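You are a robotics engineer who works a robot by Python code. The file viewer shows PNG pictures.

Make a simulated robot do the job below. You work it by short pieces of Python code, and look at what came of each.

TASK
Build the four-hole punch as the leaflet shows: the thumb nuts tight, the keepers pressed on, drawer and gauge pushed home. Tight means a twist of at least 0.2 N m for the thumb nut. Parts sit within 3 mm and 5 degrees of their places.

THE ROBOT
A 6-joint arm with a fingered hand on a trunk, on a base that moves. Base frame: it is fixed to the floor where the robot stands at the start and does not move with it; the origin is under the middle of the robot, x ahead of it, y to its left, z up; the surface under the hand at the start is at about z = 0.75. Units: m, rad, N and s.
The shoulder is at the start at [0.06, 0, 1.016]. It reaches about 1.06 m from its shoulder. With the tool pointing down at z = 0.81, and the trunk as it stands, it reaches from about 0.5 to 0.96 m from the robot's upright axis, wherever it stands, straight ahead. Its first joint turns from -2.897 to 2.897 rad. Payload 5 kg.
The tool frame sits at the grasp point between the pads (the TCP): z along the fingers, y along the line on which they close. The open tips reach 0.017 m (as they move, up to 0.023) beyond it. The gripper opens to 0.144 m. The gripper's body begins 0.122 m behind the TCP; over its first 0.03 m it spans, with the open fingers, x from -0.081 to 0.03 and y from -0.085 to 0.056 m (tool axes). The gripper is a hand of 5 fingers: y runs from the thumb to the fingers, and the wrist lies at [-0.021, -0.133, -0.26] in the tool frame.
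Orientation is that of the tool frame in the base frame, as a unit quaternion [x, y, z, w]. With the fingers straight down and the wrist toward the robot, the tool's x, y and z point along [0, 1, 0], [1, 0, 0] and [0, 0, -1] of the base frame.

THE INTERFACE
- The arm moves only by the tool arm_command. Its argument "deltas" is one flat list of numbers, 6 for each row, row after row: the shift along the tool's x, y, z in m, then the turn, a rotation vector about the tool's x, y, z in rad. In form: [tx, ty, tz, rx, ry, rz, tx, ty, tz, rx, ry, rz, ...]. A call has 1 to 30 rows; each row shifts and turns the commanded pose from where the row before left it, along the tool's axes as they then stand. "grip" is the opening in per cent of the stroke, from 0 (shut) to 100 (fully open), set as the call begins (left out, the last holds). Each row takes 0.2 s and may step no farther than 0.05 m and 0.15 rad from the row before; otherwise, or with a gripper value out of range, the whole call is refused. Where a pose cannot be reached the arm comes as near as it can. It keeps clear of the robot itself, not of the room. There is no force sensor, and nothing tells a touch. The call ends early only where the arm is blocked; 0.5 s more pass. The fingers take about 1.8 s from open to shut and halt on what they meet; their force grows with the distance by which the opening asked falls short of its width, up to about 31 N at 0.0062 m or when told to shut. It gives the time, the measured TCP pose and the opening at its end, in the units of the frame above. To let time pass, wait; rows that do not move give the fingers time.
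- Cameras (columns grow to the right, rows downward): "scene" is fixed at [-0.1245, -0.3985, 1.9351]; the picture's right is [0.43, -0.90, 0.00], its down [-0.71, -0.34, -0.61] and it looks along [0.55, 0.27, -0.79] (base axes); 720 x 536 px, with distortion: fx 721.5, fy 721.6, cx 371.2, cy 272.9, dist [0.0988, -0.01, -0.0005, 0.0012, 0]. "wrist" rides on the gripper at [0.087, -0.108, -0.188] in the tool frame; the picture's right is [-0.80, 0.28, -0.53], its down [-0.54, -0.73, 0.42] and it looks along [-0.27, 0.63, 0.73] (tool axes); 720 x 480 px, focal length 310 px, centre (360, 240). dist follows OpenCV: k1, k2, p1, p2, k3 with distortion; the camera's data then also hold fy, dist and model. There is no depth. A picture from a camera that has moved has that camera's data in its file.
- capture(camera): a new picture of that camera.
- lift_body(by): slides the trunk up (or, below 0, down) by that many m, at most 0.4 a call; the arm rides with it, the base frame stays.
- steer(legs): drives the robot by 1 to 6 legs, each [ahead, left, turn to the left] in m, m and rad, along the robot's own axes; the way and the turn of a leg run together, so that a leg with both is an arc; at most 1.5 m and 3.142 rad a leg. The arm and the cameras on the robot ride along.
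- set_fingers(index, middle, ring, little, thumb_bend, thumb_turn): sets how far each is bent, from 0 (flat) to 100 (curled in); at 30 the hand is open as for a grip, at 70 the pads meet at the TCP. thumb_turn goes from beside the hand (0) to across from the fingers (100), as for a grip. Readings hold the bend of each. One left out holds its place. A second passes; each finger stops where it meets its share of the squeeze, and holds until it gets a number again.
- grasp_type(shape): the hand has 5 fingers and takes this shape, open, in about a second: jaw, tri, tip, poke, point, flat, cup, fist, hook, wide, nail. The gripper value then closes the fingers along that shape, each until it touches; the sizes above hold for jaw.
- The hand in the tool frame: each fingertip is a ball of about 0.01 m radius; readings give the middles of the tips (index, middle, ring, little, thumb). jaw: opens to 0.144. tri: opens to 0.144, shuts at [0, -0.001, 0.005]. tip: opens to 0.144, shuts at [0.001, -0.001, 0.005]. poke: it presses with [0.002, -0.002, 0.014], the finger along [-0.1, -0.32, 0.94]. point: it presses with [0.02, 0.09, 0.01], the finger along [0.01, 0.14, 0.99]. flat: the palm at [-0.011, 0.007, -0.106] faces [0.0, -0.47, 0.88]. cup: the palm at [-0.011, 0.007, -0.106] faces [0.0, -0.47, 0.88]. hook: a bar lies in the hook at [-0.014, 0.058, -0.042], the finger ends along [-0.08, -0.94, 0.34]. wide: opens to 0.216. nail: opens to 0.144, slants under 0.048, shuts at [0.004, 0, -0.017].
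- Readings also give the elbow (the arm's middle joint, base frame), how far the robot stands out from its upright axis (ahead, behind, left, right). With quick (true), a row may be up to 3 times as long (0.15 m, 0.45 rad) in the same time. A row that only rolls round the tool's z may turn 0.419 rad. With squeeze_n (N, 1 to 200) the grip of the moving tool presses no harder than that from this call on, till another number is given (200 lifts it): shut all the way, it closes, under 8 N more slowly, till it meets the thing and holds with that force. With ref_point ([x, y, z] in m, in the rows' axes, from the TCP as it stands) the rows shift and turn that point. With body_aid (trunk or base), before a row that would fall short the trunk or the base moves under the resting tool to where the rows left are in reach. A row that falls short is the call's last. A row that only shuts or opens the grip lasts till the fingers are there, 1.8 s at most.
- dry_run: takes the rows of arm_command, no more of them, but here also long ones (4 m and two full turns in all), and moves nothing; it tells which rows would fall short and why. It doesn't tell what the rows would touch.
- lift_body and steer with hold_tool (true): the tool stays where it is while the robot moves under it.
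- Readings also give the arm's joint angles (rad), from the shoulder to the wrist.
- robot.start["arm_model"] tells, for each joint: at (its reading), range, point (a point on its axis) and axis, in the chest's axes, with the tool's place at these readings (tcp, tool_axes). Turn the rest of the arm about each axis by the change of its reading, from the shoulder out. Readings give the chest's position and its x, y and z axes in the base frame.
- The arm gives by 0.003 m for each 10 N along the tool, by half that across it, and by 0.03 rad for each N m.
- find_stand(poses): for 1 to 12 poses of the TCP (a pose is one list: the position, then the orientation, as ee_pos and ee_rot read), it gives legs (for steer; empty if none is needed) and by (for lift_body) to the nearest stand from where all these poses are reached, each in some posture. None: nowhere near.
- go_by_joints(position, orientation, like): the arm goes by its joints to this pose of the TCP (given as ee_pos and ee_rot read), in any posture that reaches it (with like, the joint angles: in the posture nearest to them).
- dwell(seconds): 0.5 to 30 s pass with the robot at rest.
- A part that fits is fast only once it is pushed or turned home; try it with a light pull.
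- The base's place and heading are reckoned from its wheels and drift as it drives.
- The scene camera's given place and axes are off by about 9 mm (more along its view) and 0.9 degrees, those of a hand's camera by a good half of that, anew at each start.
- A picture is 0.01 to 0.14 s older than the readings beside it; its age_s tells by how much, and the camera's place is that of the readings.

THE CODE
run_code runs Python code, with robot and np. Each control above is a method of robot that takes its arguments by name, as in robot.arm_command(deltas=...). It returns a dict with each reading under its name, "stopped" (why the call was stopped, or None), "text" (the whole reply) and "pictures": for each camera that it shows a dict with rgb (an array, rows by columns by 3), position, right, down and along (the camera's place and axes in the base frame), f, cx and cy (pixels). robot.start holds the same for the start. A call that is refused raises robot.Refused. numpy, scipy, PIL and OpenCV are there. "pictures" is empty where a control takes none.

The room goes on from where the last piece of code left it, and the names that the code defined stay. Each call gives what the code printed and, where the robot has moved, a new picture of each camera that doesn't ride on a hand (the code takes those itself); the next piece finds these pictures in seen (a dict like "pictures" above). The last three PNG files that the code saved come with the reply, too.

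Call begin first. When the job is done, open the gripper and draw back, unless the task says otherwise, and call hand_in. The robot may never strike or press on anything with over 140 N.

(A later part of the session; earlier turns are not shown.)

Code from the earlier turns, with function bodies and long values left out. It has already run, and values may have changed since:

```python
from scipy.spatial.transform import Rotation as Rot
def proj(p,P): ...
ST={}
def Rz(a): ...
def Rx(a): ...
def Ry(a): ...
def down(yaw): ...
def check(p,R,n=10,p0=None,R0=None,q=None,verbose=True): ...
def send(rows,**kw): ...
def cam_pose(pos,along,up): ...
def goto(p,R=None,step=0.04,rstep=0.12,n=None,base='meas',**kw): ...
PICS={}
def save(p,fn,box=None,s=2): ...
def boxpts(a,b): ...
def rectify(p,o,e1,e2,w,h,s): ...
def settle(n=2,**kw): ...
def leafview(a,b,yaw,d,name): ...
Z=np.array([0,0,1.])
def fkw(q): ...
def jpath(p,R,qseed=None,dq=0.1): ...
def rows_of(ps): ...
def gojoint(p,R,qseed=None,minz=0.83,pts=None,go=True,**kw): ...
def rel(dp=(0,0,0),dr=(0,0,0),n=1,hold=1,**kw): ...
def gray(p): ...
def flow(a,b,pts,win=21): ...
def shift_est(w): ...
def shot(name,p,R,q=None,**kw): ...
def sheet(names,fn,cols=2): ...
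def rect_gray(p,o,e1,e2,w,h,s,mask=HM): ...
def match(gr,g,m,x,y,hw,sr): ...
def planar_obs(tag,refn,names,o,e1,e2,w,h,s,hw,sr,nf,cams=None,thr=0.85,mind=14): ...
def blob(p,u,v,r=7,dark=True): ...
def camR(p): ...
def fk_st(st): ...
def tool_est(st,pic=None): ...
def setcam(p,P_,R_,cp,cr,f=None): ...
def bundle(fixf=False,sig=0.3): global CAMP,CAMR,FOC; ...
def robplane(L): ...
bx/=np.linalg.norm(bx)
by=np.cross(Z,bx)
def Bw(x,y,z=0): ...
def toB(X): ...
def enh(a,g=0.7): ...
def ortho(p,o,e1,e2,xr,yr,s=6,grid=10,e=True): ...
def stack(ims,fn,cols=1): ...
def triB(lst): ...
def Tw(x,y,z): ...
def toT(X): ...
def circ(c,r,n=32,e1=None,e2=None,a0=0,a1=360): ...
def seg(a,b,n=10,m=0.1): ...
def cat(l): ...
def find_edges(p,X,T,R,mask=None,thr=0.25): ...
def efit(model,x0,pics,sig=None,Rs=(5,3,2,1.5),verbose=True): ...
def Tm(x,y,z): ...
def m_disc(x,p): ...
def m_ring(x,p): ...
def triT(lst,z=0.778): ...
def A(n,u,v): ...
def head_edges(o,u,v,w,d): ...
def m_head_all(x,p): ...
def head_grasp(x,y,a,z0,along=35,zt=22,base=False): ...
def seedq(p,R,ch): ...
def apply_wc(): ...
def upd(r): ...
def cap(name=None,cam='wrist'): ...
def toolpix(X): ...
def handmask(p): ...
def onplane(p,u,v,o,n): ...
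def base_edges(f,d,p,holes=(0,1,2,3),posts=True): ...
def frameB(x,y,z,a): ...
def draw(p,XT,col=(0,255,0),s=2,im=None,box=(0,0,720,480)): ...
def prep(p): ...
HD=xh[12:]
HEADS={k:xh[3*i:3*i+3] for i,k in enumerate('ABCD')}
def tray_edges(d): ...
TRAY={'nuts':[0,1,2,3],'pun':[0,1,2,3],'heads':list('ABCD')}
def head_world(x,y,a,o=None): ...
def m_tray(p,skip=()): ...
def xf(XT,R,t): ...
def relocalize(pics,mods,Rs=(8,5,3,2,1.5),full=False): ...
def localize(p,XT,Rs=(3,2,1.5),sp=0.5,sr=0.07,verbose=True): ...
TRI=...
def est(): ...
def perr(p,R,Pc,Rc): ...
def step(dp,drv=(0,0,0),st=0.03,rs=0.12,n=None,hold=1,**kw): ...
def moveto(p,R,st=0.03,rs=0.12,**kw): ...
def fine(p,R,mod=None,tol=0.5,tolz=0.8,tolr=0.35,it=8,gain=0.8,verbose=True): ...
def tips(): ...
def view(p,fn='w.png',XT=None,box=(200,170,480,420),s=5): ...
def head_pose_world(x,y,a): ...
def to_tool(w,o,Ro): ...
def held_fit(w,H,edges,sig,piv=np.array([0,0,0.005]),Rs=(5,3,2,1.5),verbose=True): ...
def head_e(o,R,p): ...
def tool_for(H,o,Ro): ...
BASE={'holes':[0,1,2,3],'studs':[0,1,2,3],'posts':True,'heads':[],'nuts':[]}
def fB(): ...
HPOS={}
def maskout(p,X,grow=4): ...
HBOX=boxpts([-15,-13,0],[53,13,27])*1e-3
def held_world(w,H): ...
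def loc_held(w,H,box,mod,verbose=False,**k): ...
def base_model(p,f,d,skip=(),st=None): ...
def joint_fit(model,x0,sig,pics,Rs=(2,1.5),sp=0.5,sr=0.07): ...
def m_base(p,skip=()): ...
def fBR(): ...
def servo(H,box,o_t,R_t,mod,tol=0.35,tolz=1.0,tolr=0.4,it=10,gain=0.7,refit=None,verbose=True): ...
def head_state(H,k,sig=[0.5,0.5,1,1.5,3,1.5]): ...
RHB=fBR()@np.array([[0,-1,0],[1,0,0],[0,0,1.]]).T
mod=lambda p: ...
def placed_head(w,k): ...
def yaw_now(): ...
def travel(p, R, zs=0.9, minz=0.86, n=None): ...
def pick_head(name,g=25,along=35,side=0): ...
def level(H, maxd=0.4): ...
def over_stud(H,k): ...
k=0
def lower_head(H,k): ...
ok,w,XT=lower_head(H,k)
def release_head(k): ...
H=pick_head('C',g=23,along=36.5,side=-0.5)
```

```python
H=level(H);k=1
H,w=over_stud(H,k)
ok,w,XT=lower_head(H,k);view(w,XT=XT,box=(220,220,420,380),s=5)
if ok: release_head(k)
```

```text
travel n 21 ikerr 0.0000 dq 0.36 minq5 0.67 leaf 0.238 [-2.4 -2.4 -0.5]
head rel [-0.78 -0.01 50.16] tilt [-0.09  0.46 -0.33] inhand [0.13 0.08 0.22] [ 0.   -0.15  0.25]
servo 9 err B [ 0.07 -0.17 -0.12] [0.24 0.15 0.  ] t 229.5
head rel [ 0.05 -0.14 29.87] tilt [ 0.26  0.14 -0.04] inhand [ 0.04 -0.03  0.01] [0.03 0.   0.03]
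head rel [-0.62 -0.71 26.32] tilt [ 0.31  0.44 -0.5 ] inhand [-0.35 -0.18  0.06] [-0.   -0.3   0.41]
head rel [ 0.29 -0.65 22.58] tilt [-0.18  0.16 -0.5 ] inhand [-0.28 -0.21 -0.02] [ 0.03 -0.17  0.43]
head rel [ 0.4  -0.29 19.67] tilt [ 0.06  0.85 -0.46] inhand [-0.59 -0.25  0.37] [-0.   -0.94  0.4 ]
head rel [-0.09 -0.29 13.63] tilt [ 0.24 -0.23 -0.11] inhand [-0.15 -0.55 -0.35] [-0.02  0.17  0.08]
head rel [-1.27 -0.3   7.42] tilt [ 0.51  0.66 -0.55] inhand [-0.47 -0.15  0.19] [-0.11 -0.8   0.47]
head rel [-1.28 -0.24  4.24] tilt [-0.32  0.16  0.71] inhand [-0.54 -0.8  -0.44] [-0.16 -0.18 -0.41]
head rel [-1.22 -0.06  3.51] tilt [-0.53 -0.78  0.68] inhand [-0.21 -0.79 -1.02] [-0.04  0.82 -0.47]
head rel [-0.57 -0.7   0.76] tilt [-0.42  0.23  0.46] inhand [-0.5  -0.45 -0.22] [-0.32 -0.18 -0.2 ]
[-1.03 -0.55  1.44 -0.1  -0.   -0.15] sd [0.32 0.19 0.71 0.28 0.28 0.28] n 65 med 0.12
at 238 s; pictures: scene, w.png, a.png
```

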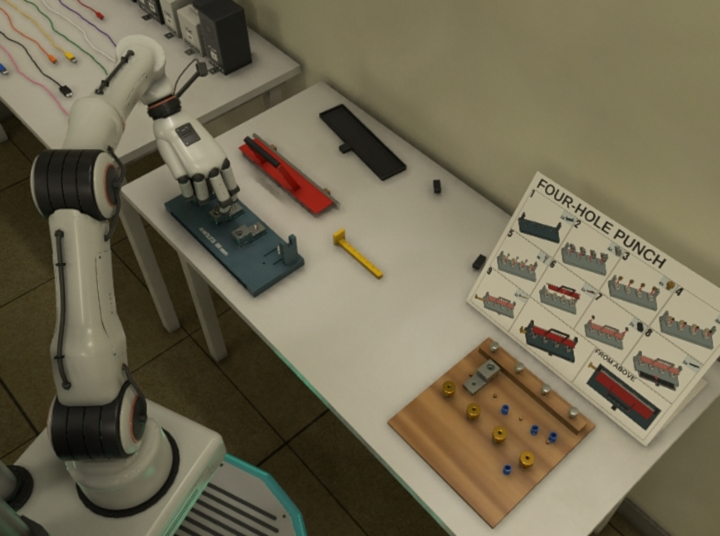

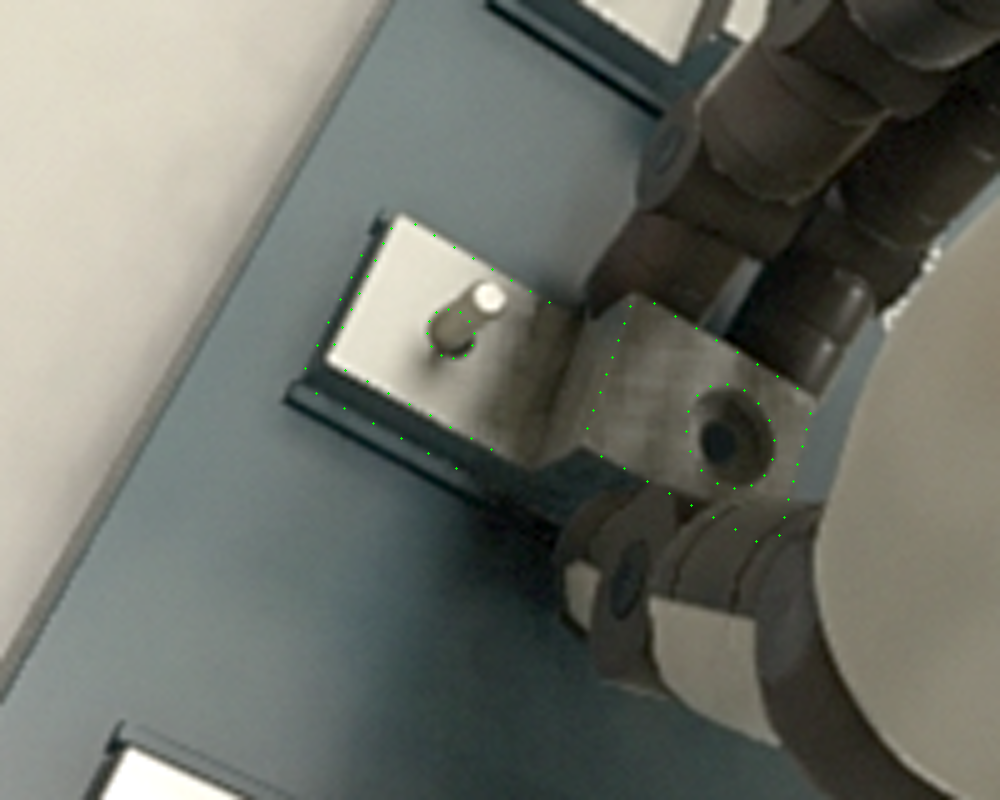

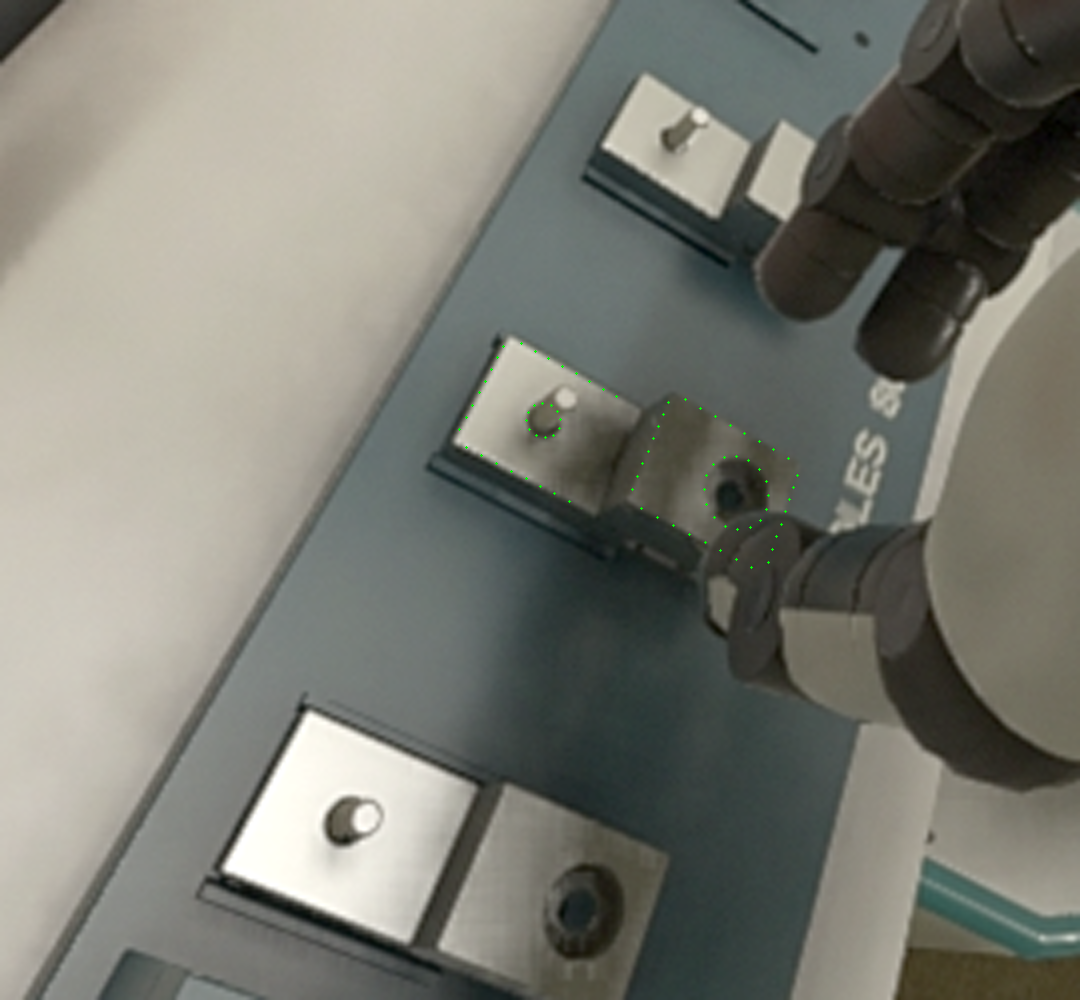

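```python
def pick_head(name,g=25,along=35,side=0,flip=False):
    pg,Rg=head_grasp(*HEADS[name],757.7,along=along)
    if flip: Rg=Rz(180)@Rg
    pg=pg+Rg[:,1]*side*1e-3
    settle(1,grip=g)
    travel(pg,Rg)
    moveto(pg+[0,0,0.03],Rg);fine(pg+[0,0,0.03],Rg,m_tray,tol=0.6)
    step([0,0,-0.03],st=0.01);fine(pg,Rg,m_tray,tol=0.8,it=3)
    w0=PICS['cur'];settle(1,grip=0);settle(2)
    TRAY['heads'].remove(name)
    w=cap('g');localize(w,m_tray(w),verbose=False)
    H0,XT=held_fit(w,to_tool(w,*head_pose_world(*HEADS[name])),head_e,[0.3,1.,0.2,0.2,0.2,1])
    step([0,0,0.06],st=0.01,hold=2)
    w=cap('g2');H,XT=held_fit(w,H0,head_e,[0.2,0.3,0.2,.3,.3,0.5]);print(ST['gripper_width'],H[0]*1e3,tips())
    stack([view(w0,XT=head_world(*HEADS[name]),box=(270,220,450,380),s=4),view(w,XT=XT,box=(270,220,450,380),s=4)],'w.png',2)
    return H
def head_e(o,R,p):
    f=lambda a,b,c:o+1e-3*(R@[a,b,c]);hw=HD[2];L0=HD[3];L2=HD[5];c=R.T@(p['position']-o)
    s=np.sign(c[1])
    if c[0]<0: ex_=[seg(f(-L0,-hw,0.3),f(-L0,hw,0.3),6),seg(f(-L0,s*hw,0.3),f(15,s*hw,0.3),6)]
    else: ex_=[seg(f(L2,-hw,0.3),f(L2,hw,0.3),6),seg(f(L2,-s*hw,9),f(L2,-s*hw,27),5)]
    return cat([head_edges(o,*R.T,HD)]+ex_)
H=pick_head('D',flip=True)
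```

```text
travel n 17 ikerr 0.0000 dq 0.11 minq5 1.45 leaf 0.127 [-3.8  3.  -0.6]
fine 1 err [ 0.08 -0.18  0.28] [-0.2  -0.1  -0.15] vis-est [-0.6 -0.6  0. ] t 246.1
fine 0 err [-0.55 -0.55 -0.53] [-0.18  0.04 -0.19] vis-est [-0.1 -0.5  0.7] t 247.0
[-0.06 -0.45 -0.    0.01  0.08 -0.63] sd [0.13 0.26 0.19 0.2  0.18 0.72] n 18 med 0.13
[-0.07  0.   -0.02  0.   -0.   -0.01] sd [0.16 0.3  0.2  0.3  0.29 0.49] n 4 med 0.51
0.0016 [-34.9999  -0.6564  21.8384] [[12.4, 10.6, 5.6], [-12.0, 8.9, 5.8], [-0.3, -11.9, 4.2]]
at 251 s; pictures: scene, w.png
```

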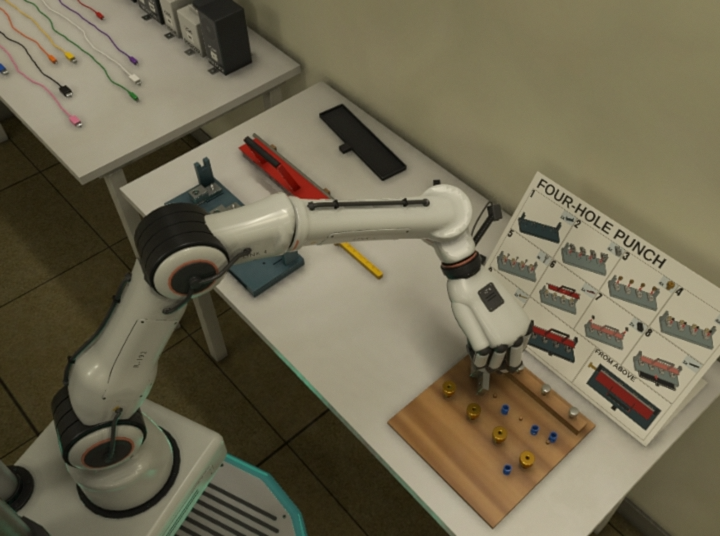

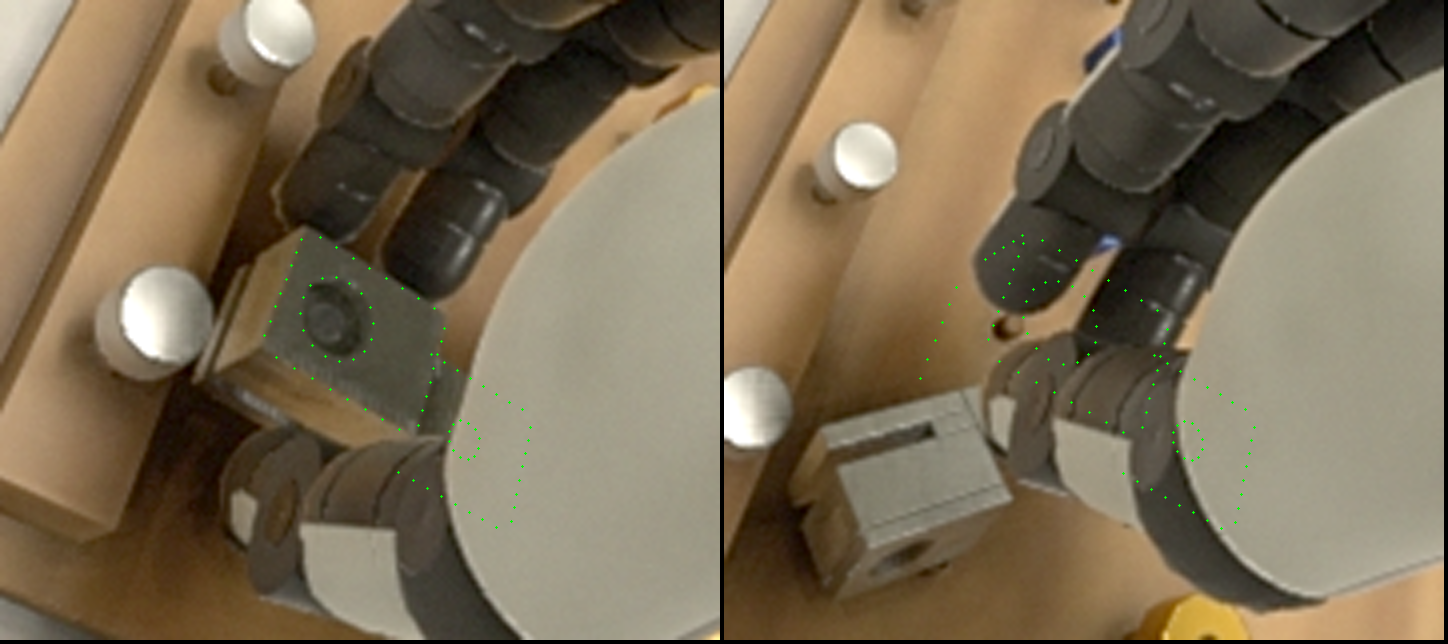

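```python
g=PICS['g'];print(g['st']['gripper_width'],g['st']['fingertips'],g['st']['bend'])
view(g,'a.png',XT=head_world(*HEADS['D']),box=(250,200,470,400),s=5)
step([0,0,0.04]);w=cap('d1');localize(w,m_tray(w));save(draw(w,m_tray(w)),'w.png',s=1)
```

```text
0.018 [[0.0124, 0.0182, 0.0061], [-0.0117, 0.0193, 0.0057], [-0.0354, -0.0082, -0.0902], [-0.0516, -0.0091, -0.0986], [0.0003, -0.0226, 0.0035]] [66.0, 65.0, 100.0, 100.0, 63.0, 100.0]
[-1.51 -0.47  0.28  0.07 -0.11 -0.09] sd [0.13 0.12 0.19 0.05 0.06 0.04] n 205 med 0.34
at 252 s; pictures: scene, a.png, w.png
```

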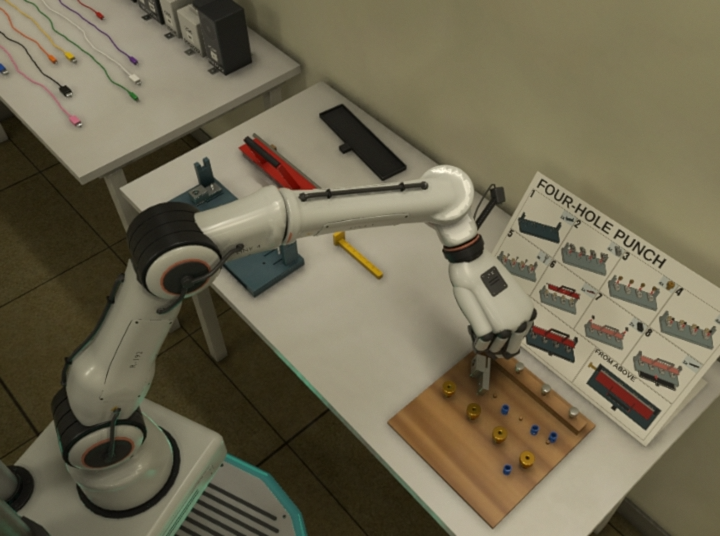

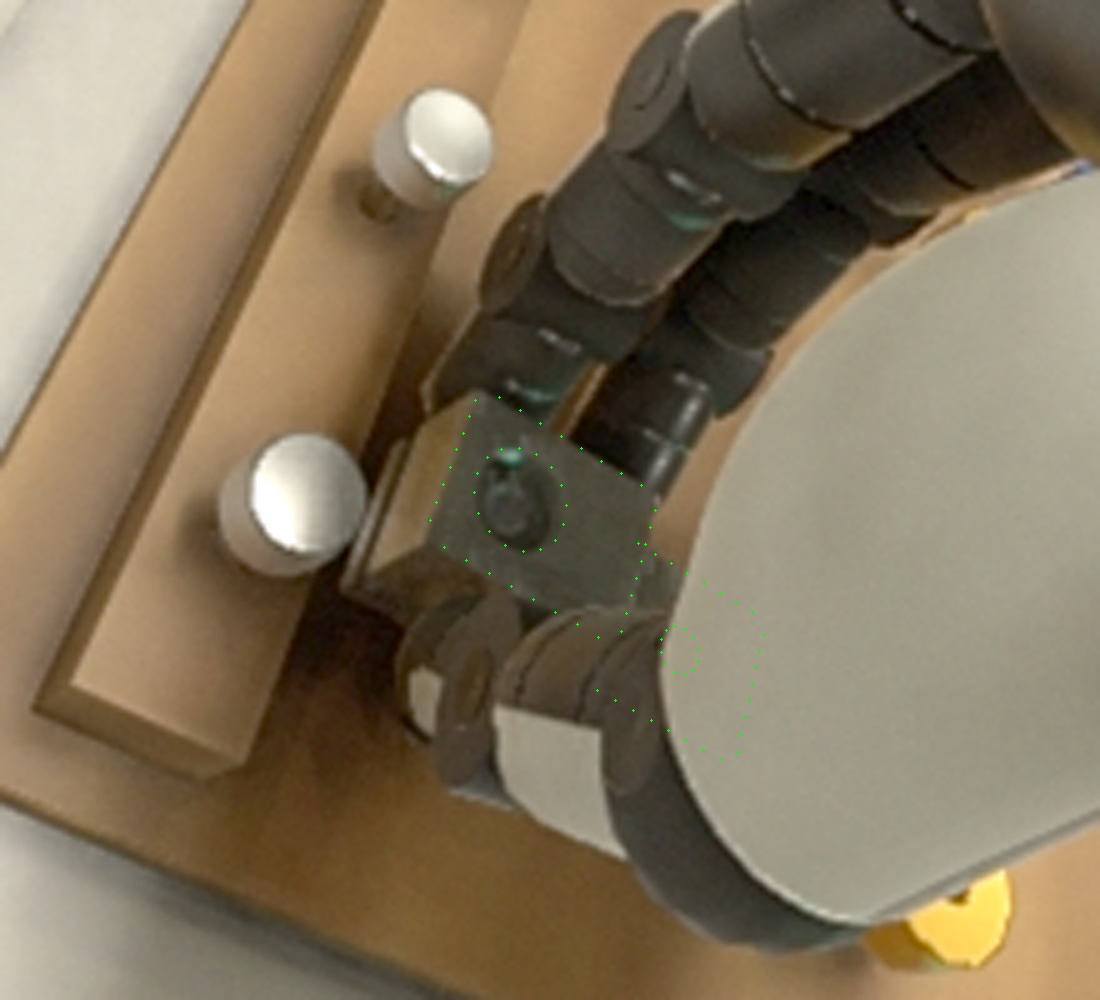

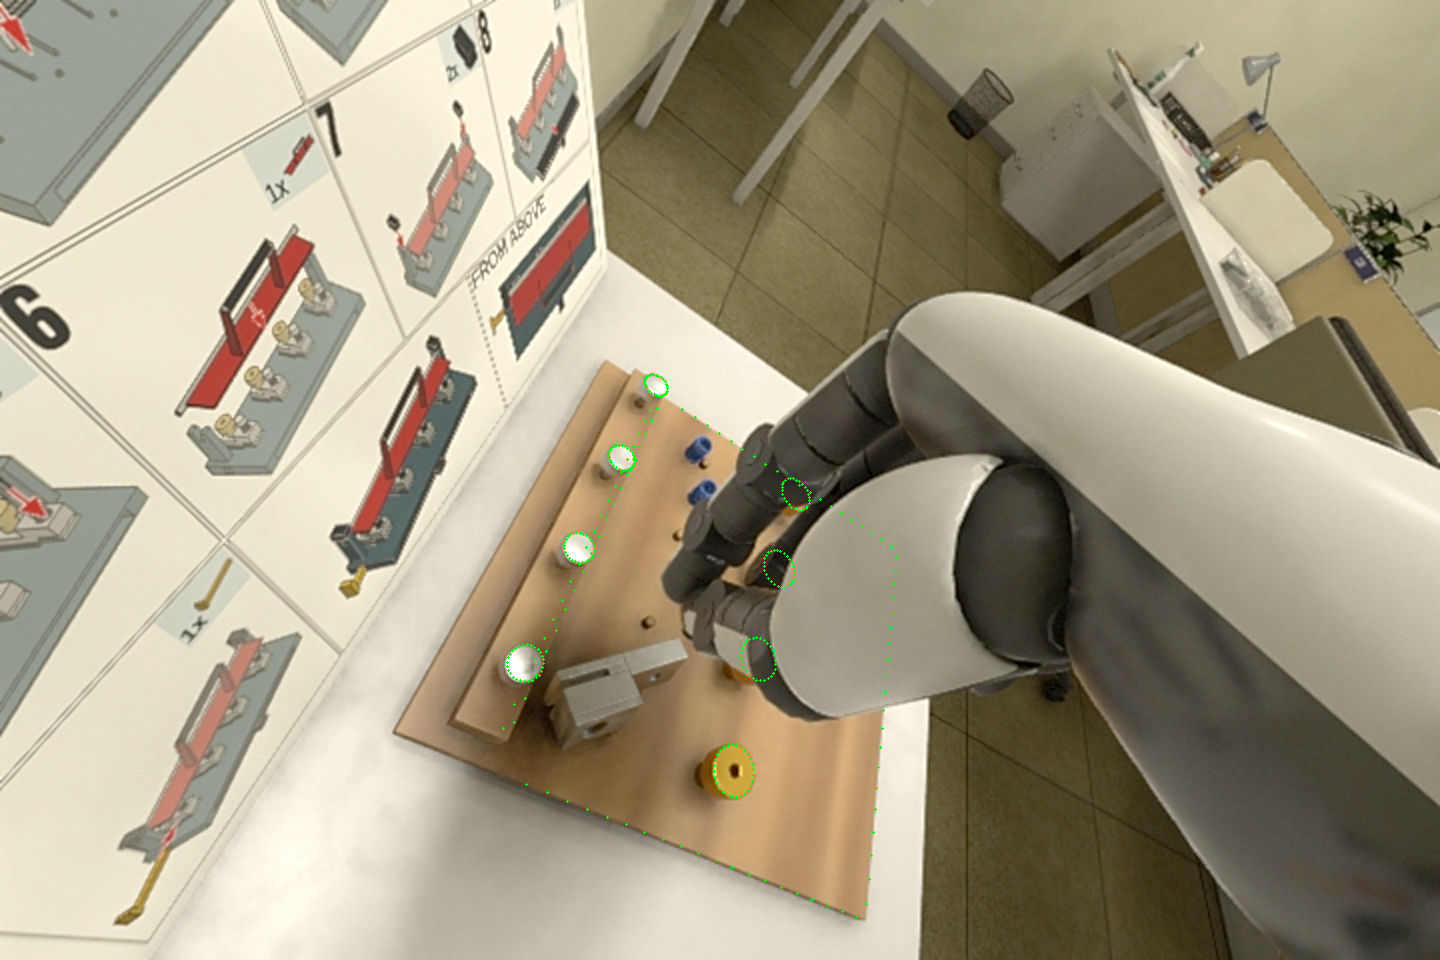

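```python
upd(robot.grasp_type(shape='tip'));settle(1,grip=40)
vs=[]
for i,(x,y,yaw) in enumerate([(-10,70,-70),(-10,100,-21),(-70,120,30)]):
    travel(Tm(x,y,870),down(yaw),zs=0.87);settle(1);w=cap('d%d'%(i+2));localize(w,m_tray(w));vs.append(w)
stack([ortho(w,Tm(0,0,783.7),bx,by,(-140,-40),(30,130),5) for w in vs+[PICS['d1']]],'a.png',2)
```

```text
travel n 7 ikerr 0.0000 dq 0.21 minq5 0.69 leaf 0.107 [-1.7 -1.5 -0.7]
[-0.65  0.01 -0.32 -0.04  0.02 -0.03] sd [0.09 0.09 0.12 0.05 0.05 0.03] n 218 med 0.19
travel n 8 ikerr 0.0000 dq 0.23 minq5 0.65 leaf 0.084 [0.7 1.5 0.1]
[-1.68 -0.98 -0.25 -0.01  0.07 -0.01] sd [0.1  0.09 0.11 0.05 0.05 0.03] n 229 med 0.18
travel n 8 ikerr 0.0000 dq 0.13 minq5 0.99 leaf 0.038 [-0.4 -2.1 -0.4]
[-0.42 -0.33  0.53  0.03 -0.01 -0.1 ] sd [0.1  0.1  0.14 0.06 0.06 0.03] n 170 med 0.17
at 262 s; pictures: scene, a.png
```

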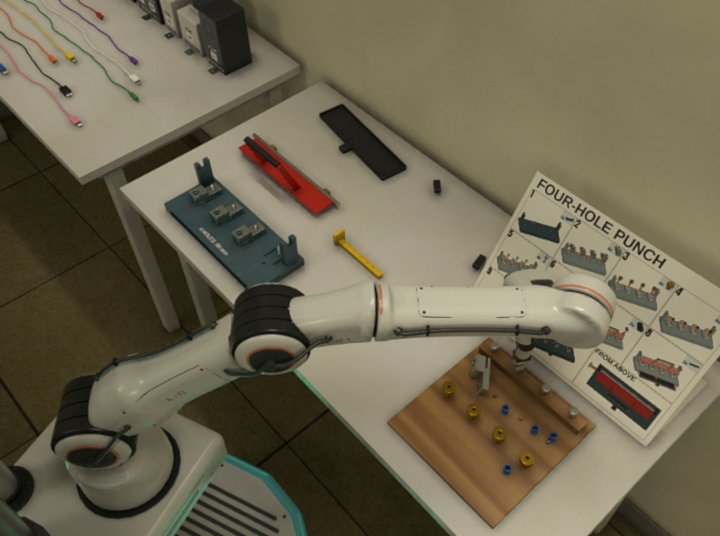

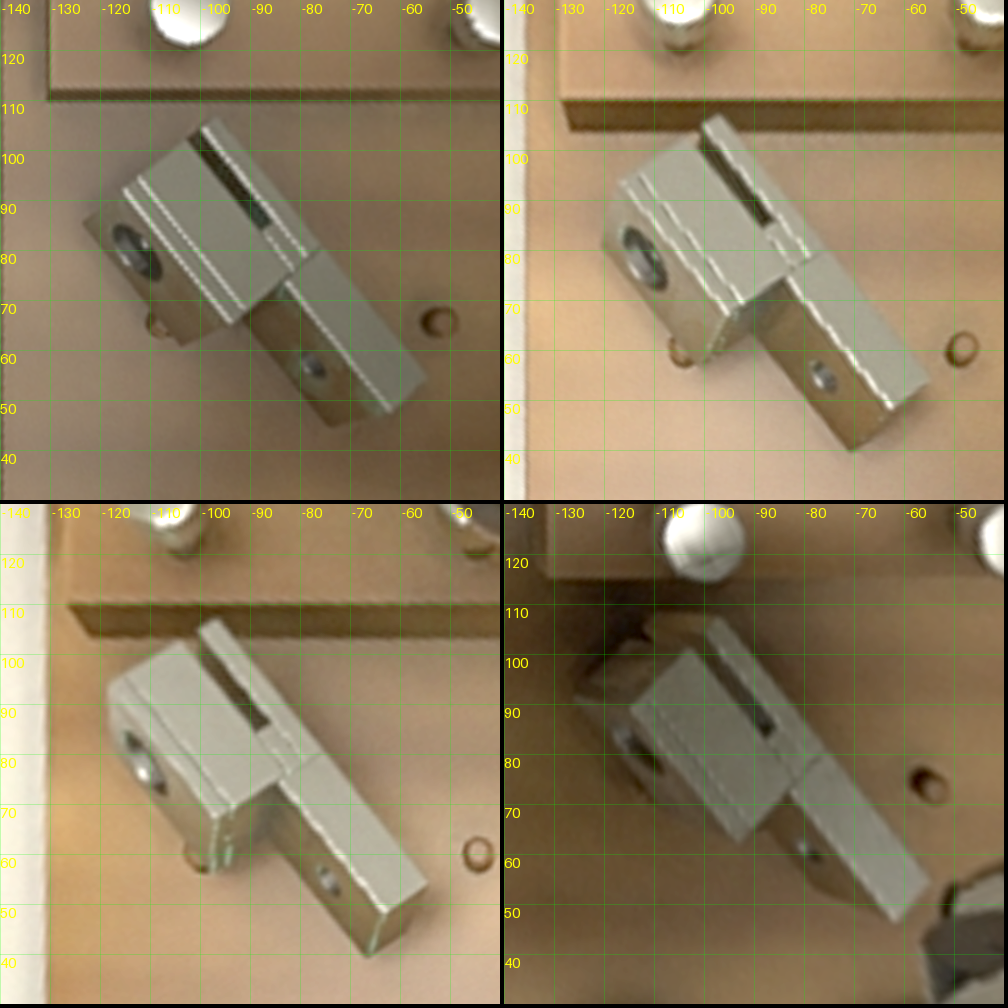

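```python
def box_edges_vis(o,R,p,boxes,n=6,m=0.12,sil=False):
    c=R.T@(p['position']-o)*1e3;L=[]
    for lo,hi,skip in boxes:
        lo=np.array(lo,float);hi=np.array(hi,float)
        for ax in range(3):
            a1,a2=[i for i in range(3) if i!=ax]
            for s1 in(0,1):
                for s2 in(0,1):
                    v1=(c[a1]>hi[a1]) if s1 else (c[a1]<lo[a1]);v2=(c[a2]>hi[a2]) if s2 else (c[a2]<lo[a2])
                    if (a1,s1) in skip or (a2,s2) in skip or not(v1 or v2): continue
                    if sil and v1 and v2: continue
                    A_=np.zeros(3);A_[a1]=(lo,hi)[s1][a1];A_[a2]=(lo,hi)[s2][a2];B_=A_.copy();A_[ax]=lo[ax];B_[ax]=hi[ax]
                    L.append((A_,B_))
    return L
def freeze(o,R,pics,boxes,**k): return {id(p):box_edges_vis(o,R,p,boxes,**k) for p in pics}
def edges_from(o,R,L,n=7): return cat([seg(o+R@a*1e-3,o+R@b*1e-3,n,0.12) for a,b in L])
HB=[([-14.8,-12.8,0.1],[19.2,12.8,12],[(0,1)]),([19.2,-12.8,0.1],[52.8,12.8,27],[])]
def pose_fit(o0,R0,pics,boxes,extra=None,sig=[5,5,5,10,10,10],Rs=(6,4,3,2,1.5),piv=None,**k):
    pics=[PICS[n] if isinstance(n,str) else n for n in pics];E=freeze(o0,R0,pics,boxes,**k);piv=o0 if piv is None else o0+R0@piv
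    def pose(x):
        dR=Rot.from_rotvec(np.radians(x[3:])).as_matrix();return piv+dR@(o0-piv)+x[:3]*1e-3,dR@R0
    def model(x,p):
        o,R=pose(x);l=[edges_from(o,R,E[id(p)])]
        if extra: l.append(extra(o,R,p))
        return cat(l)
    x=efit(model,np.zeros(6),pics,sig=sig,Rs=Rs);return pose(x),[model(x,p) for p in pics]
u=-0.62*bx+0.785*by;u/=np.linalg.norm(u);wv=np.cross(Z,u);wv=wv*np.cos(0.25)+Z*np.sin(0.25);v=np.cross(wv,u);print(v)
R0=np.stack([u,v,wv],1);s=np.sign(v[2]);o0=Tm(-55,54,783)+0.015*u-s*v*0.013
ex_h=lambda o,R,p:cat([circ(o+R@[0,0,0.012],0.0037,10,R[:,0],R[:,1]),circ(o+R@[0.041,0,0.027],0.0077,14,R[:,0],R[:,1])])
(oD,RDh),XTs=pose_fit(o0,R0,['d2','d3','d4'],HB,ex_h,piv=np.array([0.02,0,0.012]))
(oD,RDh),XTs=pose_fit(oD,RDh,['d2','d3','d4'],HB,ex_h,piv=np.array([0.02,0,0.012]),Rs=(2,1.5))
print(toT(oD),[np.round([c@bx,c@by,c[2]],3) for c in RDh.T])
def cropview(p,XT,X,hw=50,s=5):
    u,v=proj(p,X)[0].round().astype(int);u=int(np.clip(u,hw,720-hw));v=int(np.clip(v,hw,480-hw));return draw(p,XT,s=s,box=(u-hw,v-hw,u+hw,v+hw))
stack([cropview(PICS[n],XT,oD+RDh@[0.02,0,0.012],70,4) for n,XT in zip(['d2','d3','d4'],XTs)],'a.png',2)
```

```text
[-0.0723  0.2366 -0.9689]
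[-0.15 -0.52  0.61  2.39  0.49  0.6 ] sd [0.04 0.03 0.16 0.17 0.2  0.08] n 363 med 0.20
[ 0.   -0.    0.    0.01 -0.    0.01] sd [0.04 0.03 0.16 0.17 0.2  0.08] n 363 med 0.19
[-66.3115  63.9748 770.4381] [array([-0.628,  0.778,  0.004]), array([-0.227, -0.178, -0.958]), array([-0.744, -0.602,  0.288])]
at 262 s; pictures: a.png
```

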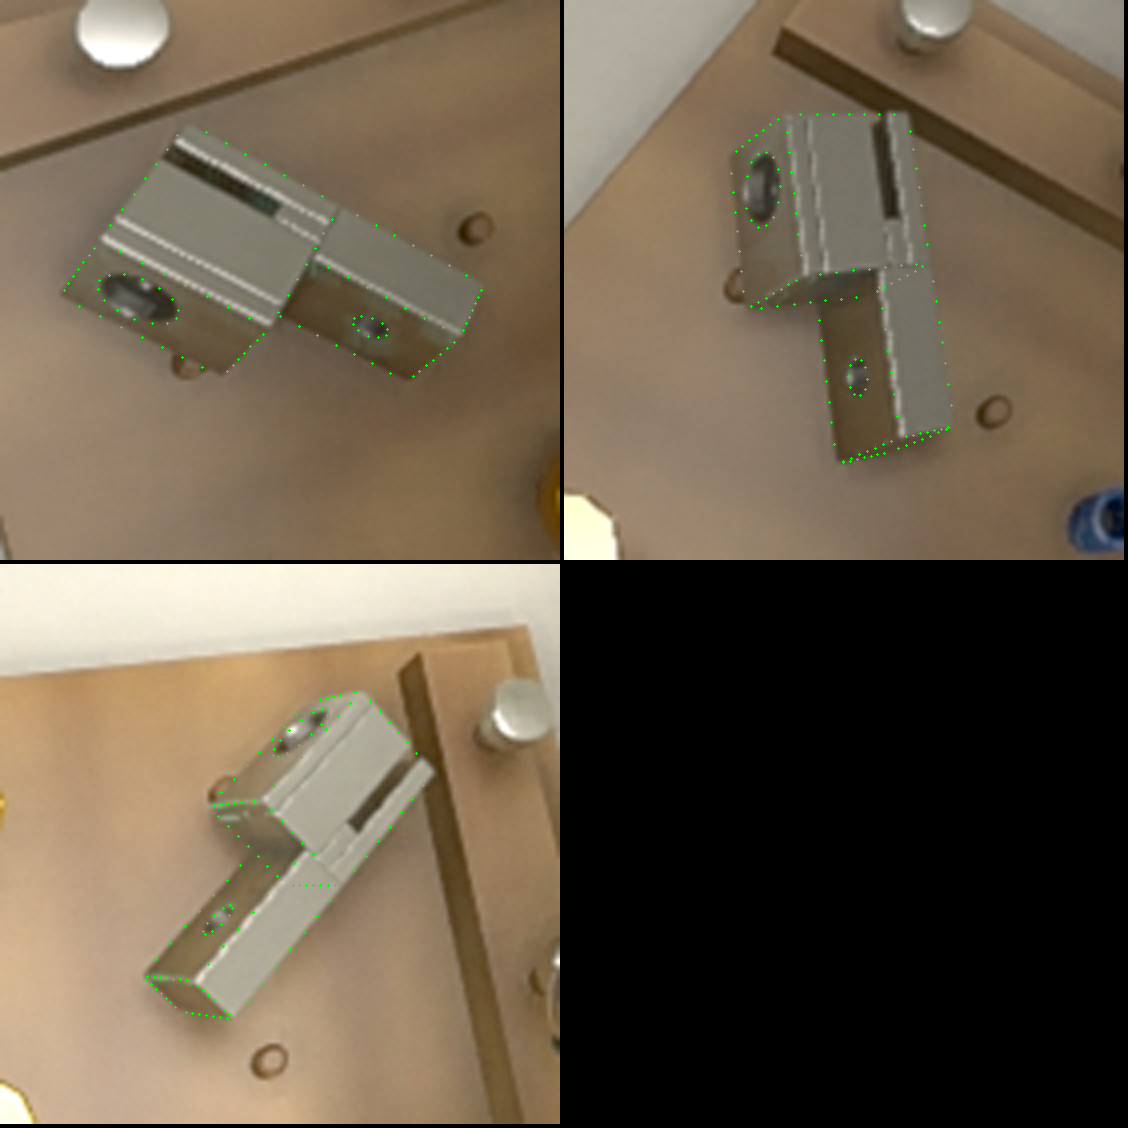

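```python
uD,vD,wD=RDh.T
cI=oD+1e-3*((53+10)*uD+19.5*wD-4*vD);cT=oD+1e-3*((-15-11.5)*uD+6.5*wD-1.5*vD)
y=(cI-cT)/np.linalg.norm(cI-cT);wh=np.cross(Z,uD);wh/=np.linalg.norm(wh)
z=-(Z*np.cos(np.radians(35))+wh*np.sin(np.radians(35)));z-=y*(z@y);z/=np.linalg.norm(z)
Rg=np.stack([np.cross(y,z),y,z],1);pg=(cI+cT)/2+y*0.0007-z*0.0048
print(toT(cI),toT(cT),np.linalg.norm(cI-cT),Rg)
settle(1,grip=55)
travel(pg-z*0.06,down(17),zs=0.87)
check(pg-z*0.06,Rg)
moveto(pg-z*0.06,Rg);fine(pg-z*0.03,Rg,m_tray,tol=0.7)
print(ST['gripper_width'],tips())
w=PICS['cur'];XT=edges_from(oD,RDh,box_edges_vis(oD,RDh,w,HB))
view(w,XT=cat([XT,circ(cI,0.01,20,Rg[:,0],Rg[:,1]),circ(cT,0.0115,20,Rg[:,0],Rg[:,1])]),box=(200,170,480,450),s=4)
```

```text
[-119.4831  101.9684  780.1599] [-54.1673  39.7046 773.6361] 0.0904737531000013 [[-0.3095  0.9035  0.2966]
 [ 0.7594  0.4226 -0.4948]
 [-0.5723  0.0721 -0.8168]]
travel n 3 ikerr 0.0000 dq 0.26 minq5 1.40 leaf 0.037 [-0.5  0.4 -0.3]
maxerr 0.0000 maxstep 0.14 min|q5| 0.82 [ 1.0793  0.1474  0.      2.0696  1.0625  0.8198 -2.8646]
fine 7 err [-0.73  0.32  0.5 ] [ 0.07 -0.02  0.23] vis-est [-1.5 -0.4  0.2] t 274.1
0.0749 [[0.1, 48.7, 6.1], [-12.7, -5.9, -67.4], [0.0, -49.4, 5.2]]
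at 274 s; pictures: scene, w.png
```

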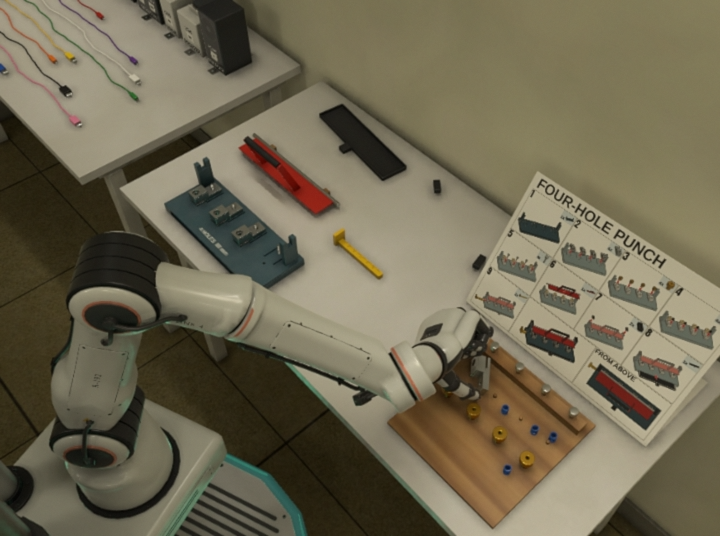

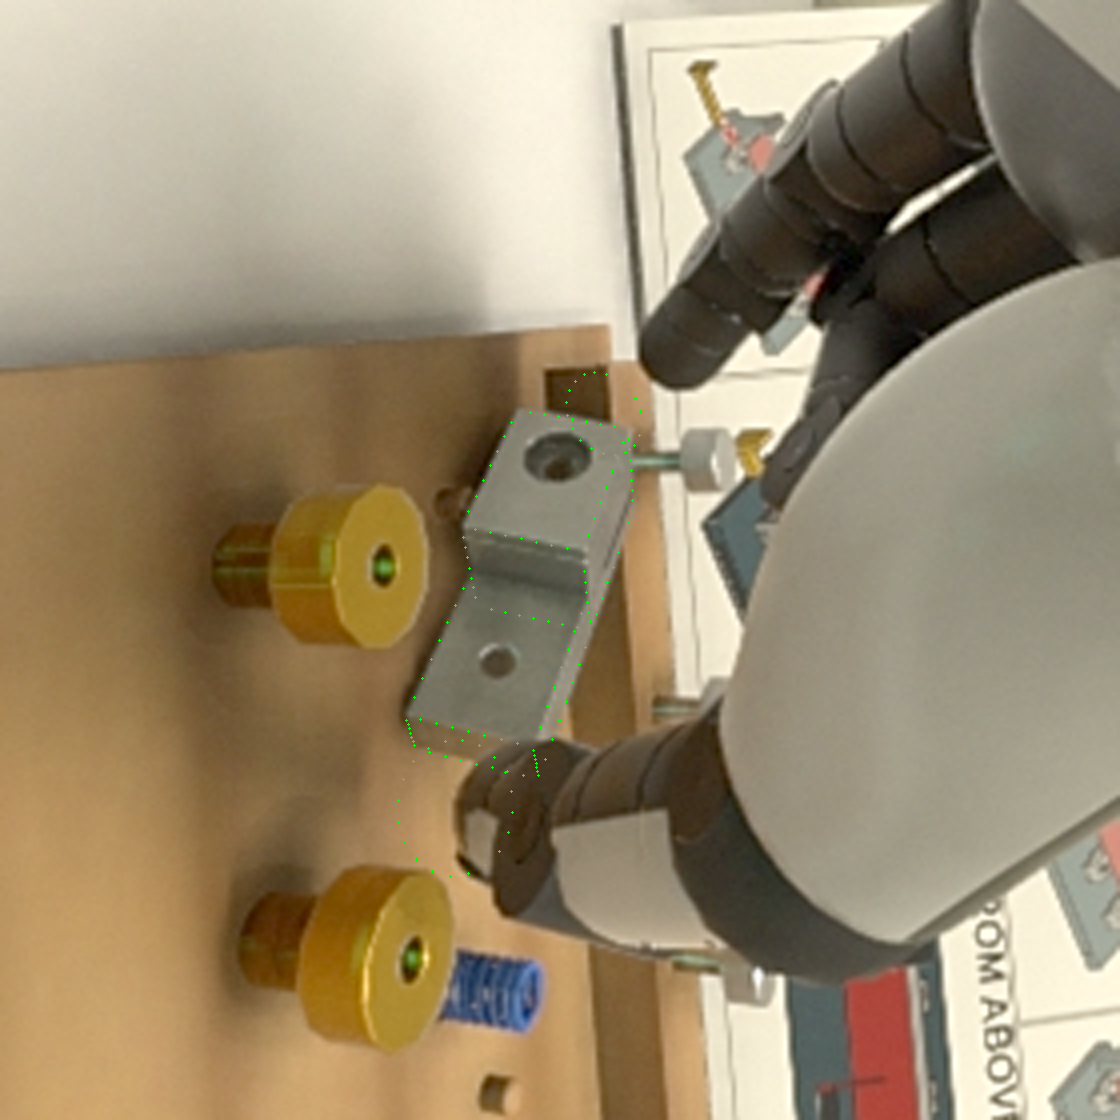

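```python
print(check(pg,Rg)[0])
step(z*0.03,st=0.008);fine(pg,Rg,m_tray,tol=0.8,it=3)
w0=PICS['cur'];XT0=edges_from(oD,RDh,box_edges_vis(oD,RDh,w0,HB))
settle(1,grip=0,squeeze_n=16);settle(2);print(ST['gripper_width'],tips())
w1=cap('g');localize(w1,m_tray(w1),verbose=False)
step([0,0,0.006],st=0.003,hold=3);print(ST['gripper_width'],tips())
w2=cap('g2');localize(w2,m_tray(w2),verbose=False)
HH=to_tool(w1,oD,RDh);o,R=held_world(w2,HH)
stack([view(w0,XT=XT0,box=(290,230,420,400),s=4),view(w1,XT=XT0,box=(290,230,420,400),s=4),view(w2,XT=edges_from(o,R,box_edges_vis(o,R,w2,HB)),box=(290,230,420,400),s=4)],'w.png',3)
```

```text
maxerr 0.0000 maxstep 0.01 min|q5| 0.79 [ 1.0786  0.3128  0.      1.9889  1.1681  0.795  -2.9853]
2.1466009531191575e-08
fine 2 err [-0.01  1.35  1.69] [0.03 0.23 0.41] vis-est [-0.4 -0.9  0.4] t 277.1
0.0621 [[-0.2, 42.1, 4.6], [-11.9, -5.1, -82.3], [-0.5, -41.3, 3.9]]
0.062 [[0.4, 42.1, 5.8], [-11.3, -3.1, -83.9], [0.5, -42.1, 3.0]]
at 280 s; pictures: scene, w.png
```

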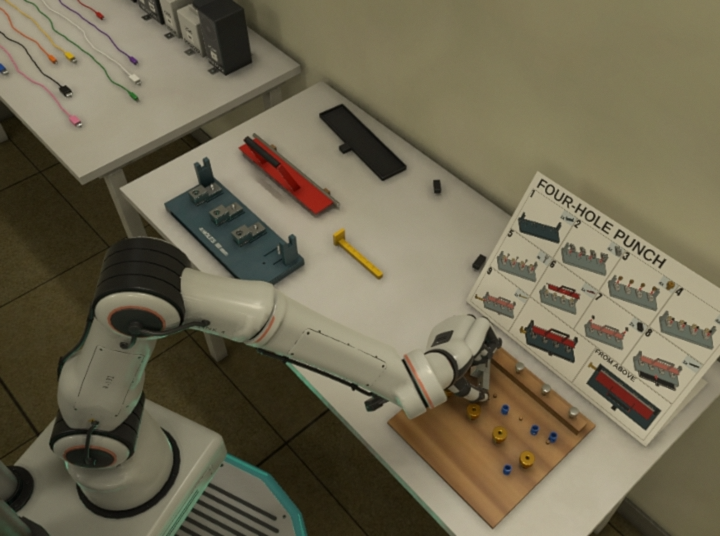

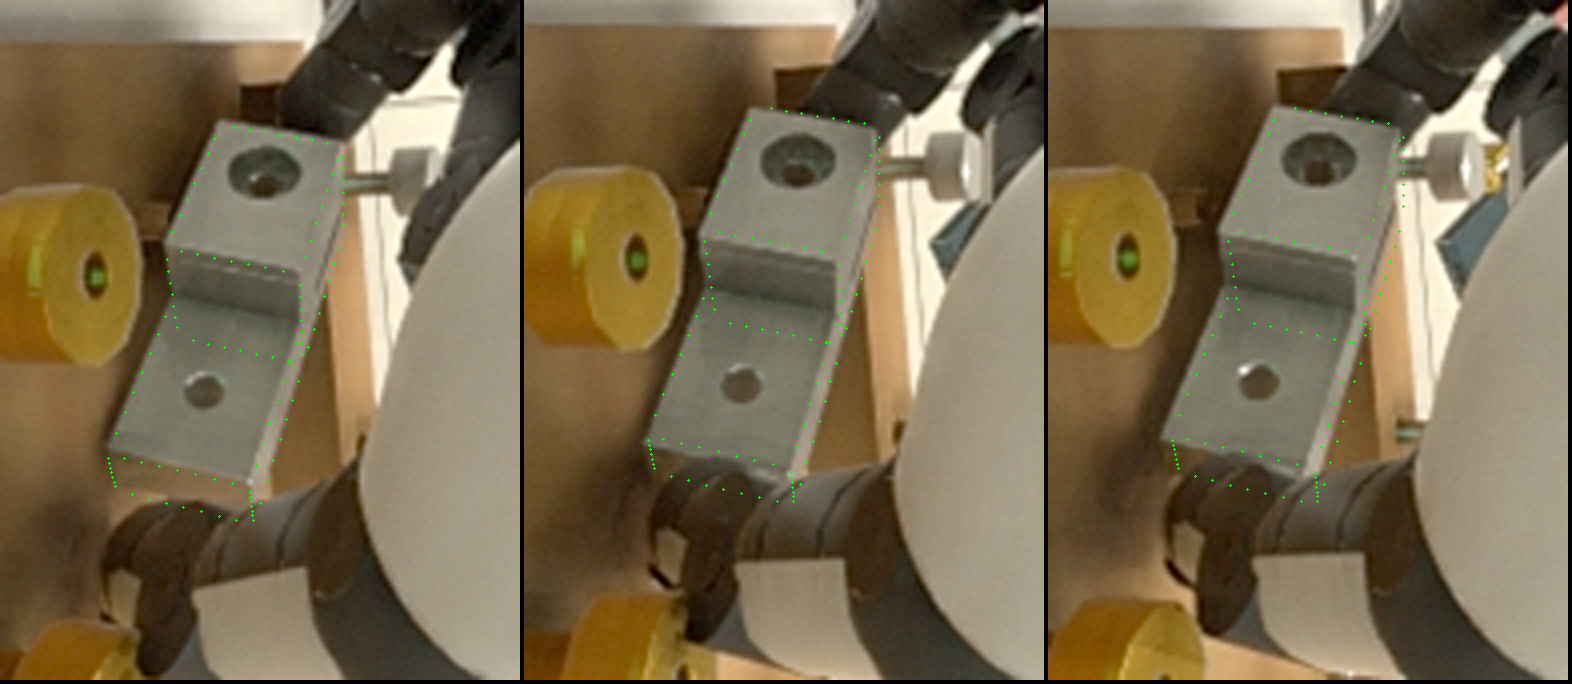

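```python
step([0,0,0.02],st=0.004,hold=3);print(ST['gripper_width'],tips())
w=cap('g3');localize(w,m_tray(w),verbose=False)
(o,R),XTs=pose_fit(*held_world(w,HH),[w],HB,ex_h,sig=[2,2,2,5,5,5],piv=np.array([0.02,0,0.012]),Rs=(4,3,2,1.5))
HH=to_tool(w,o,R);print(toT(o),R)
view(w,XT=XTs[0],box=(290,230,420,400),s=5)
```

```text
0.062 [[0.4, 42.1, 5.8], [-11.3, -3.1, -83.9], [0.5, -42.1, 3.0]]
[-1.01  0.23 -1.38  0.52 -0.66  1.28] sd [0.44 0.28 0.26 0.37 0.37 0.49] n 83 med 0.19
[-65.2042  64.0432 795.0646] [[ 0.9488 -0.0757 -0.3066]
 [ 0.3153  0.2855  0.905 ]
 [ 0.019  -0.9554  0.2948]]
at 282 s; pictures: scene, w.png
```

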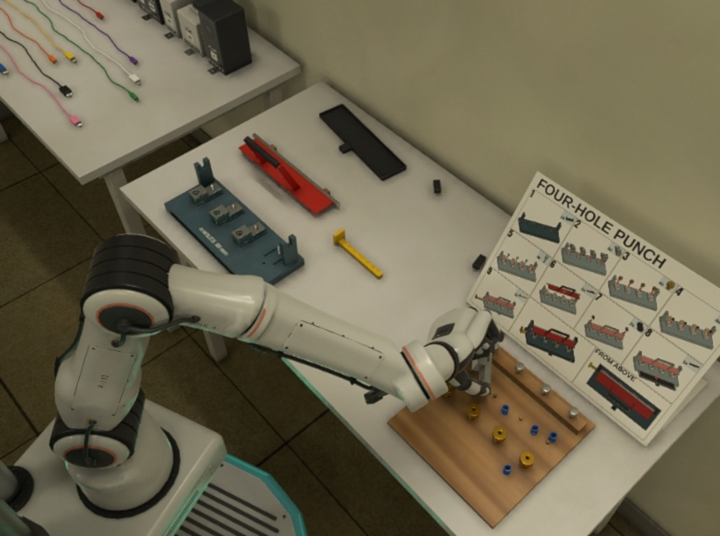

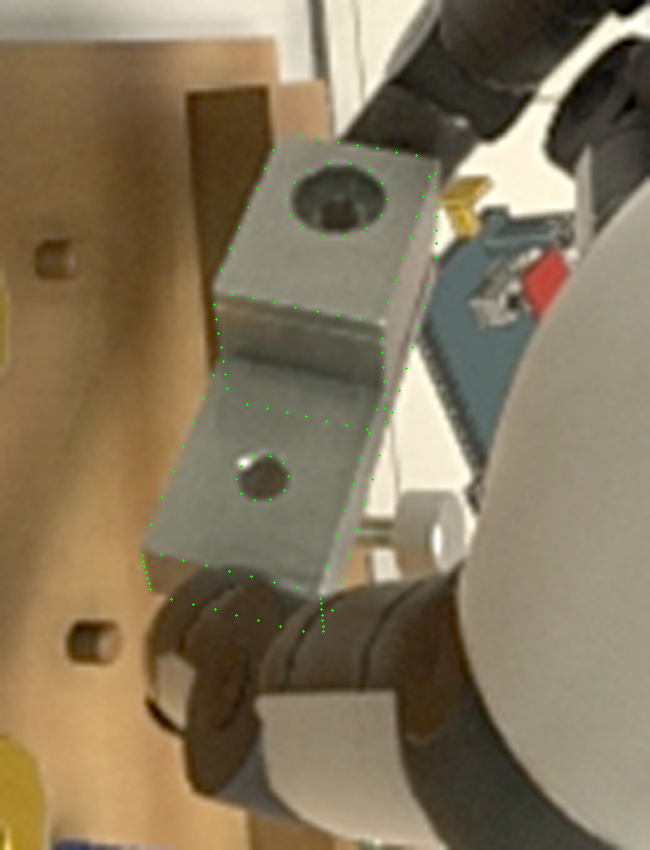

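```python
def head_R(a,roll):
    u=np.cos(np.radians(a))*bx+np.sin(np.radians(a))*by;R=np.stack([u,np.cross(Z,u),Z],1)
    return R@Rx(-roll)
print(head_R(129,73))
step([0,0,0.025],st=0.008)
p0,R0=est();p1=p0-bx*0.17-by*0.04;print(check(p1,R0)[0])
moveto(p1,R0,st=0.015)
pt,Rt_=tool_for(HH,Tm(-250,0,785),head_R(110,14));print(Rt_,toT(pt));check(pt,Rt_)
X=pt+TRI@Rt_.T;print(X[:,2].min())
moveto(pt+[0,0,0.01],Rt_,st=0.01,rs=0.06,hold=2)
w=cap('g4');print(ST['gripper_width'])
(o,R),XTs=pose_fit(*held_world(w,HH),[w],HB,ex_h,sig=[2,2,2,5,5,5],piv=np.array([0.02,0,0.012]),Rs=(4,3,2,1.5))
HH=to_tool(w,o,R);print(toT(o),R)
view(w,XT=XTs[0],box=(290,230,420,400),s=5)
```

```text
[[ 0.9527 -0.0889 -0.2907]
 [ 0.304   0.2785  0.9111]
 [ 0.     -0.9563  0.2924]]
maxerr 0.0000 maxstep 0.04 min|q5| 0.54 [ 0.7824 -0.0833  0.      2.3316  1.2928  0.5375 -2.745 ]
1.747068894376467e-08
[[-0.0369  0.9928  0.1143]
 [ 0.9128 -0.0131  0.4082]
 [ 0.4067  0.1194 -0.9057]] [-253.8611   17.3629  800.9018]
maxerr 0.0000 maxstep 0.19 min|q5| 0.54 [ 1.0144  0.3524  0.      1.8847  0.6789  1.2616 -1.8335]
0.769965305330419
0.0619
[ 0.86 -0.86 -1.17 -1.79 -0.57  1.19] sd [0.34 0.06 0.49 0.39 0.62 0.19] n 85 med 0.15
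[-249.2874    2.91    793.7879] [[ 1.      0.0024 -0.0087]
 [ 0.      0.962   0.273 ]
 [ 0.0091 -0.273   0.962 ]]
at 291 s; pictures: scene, w.png
```

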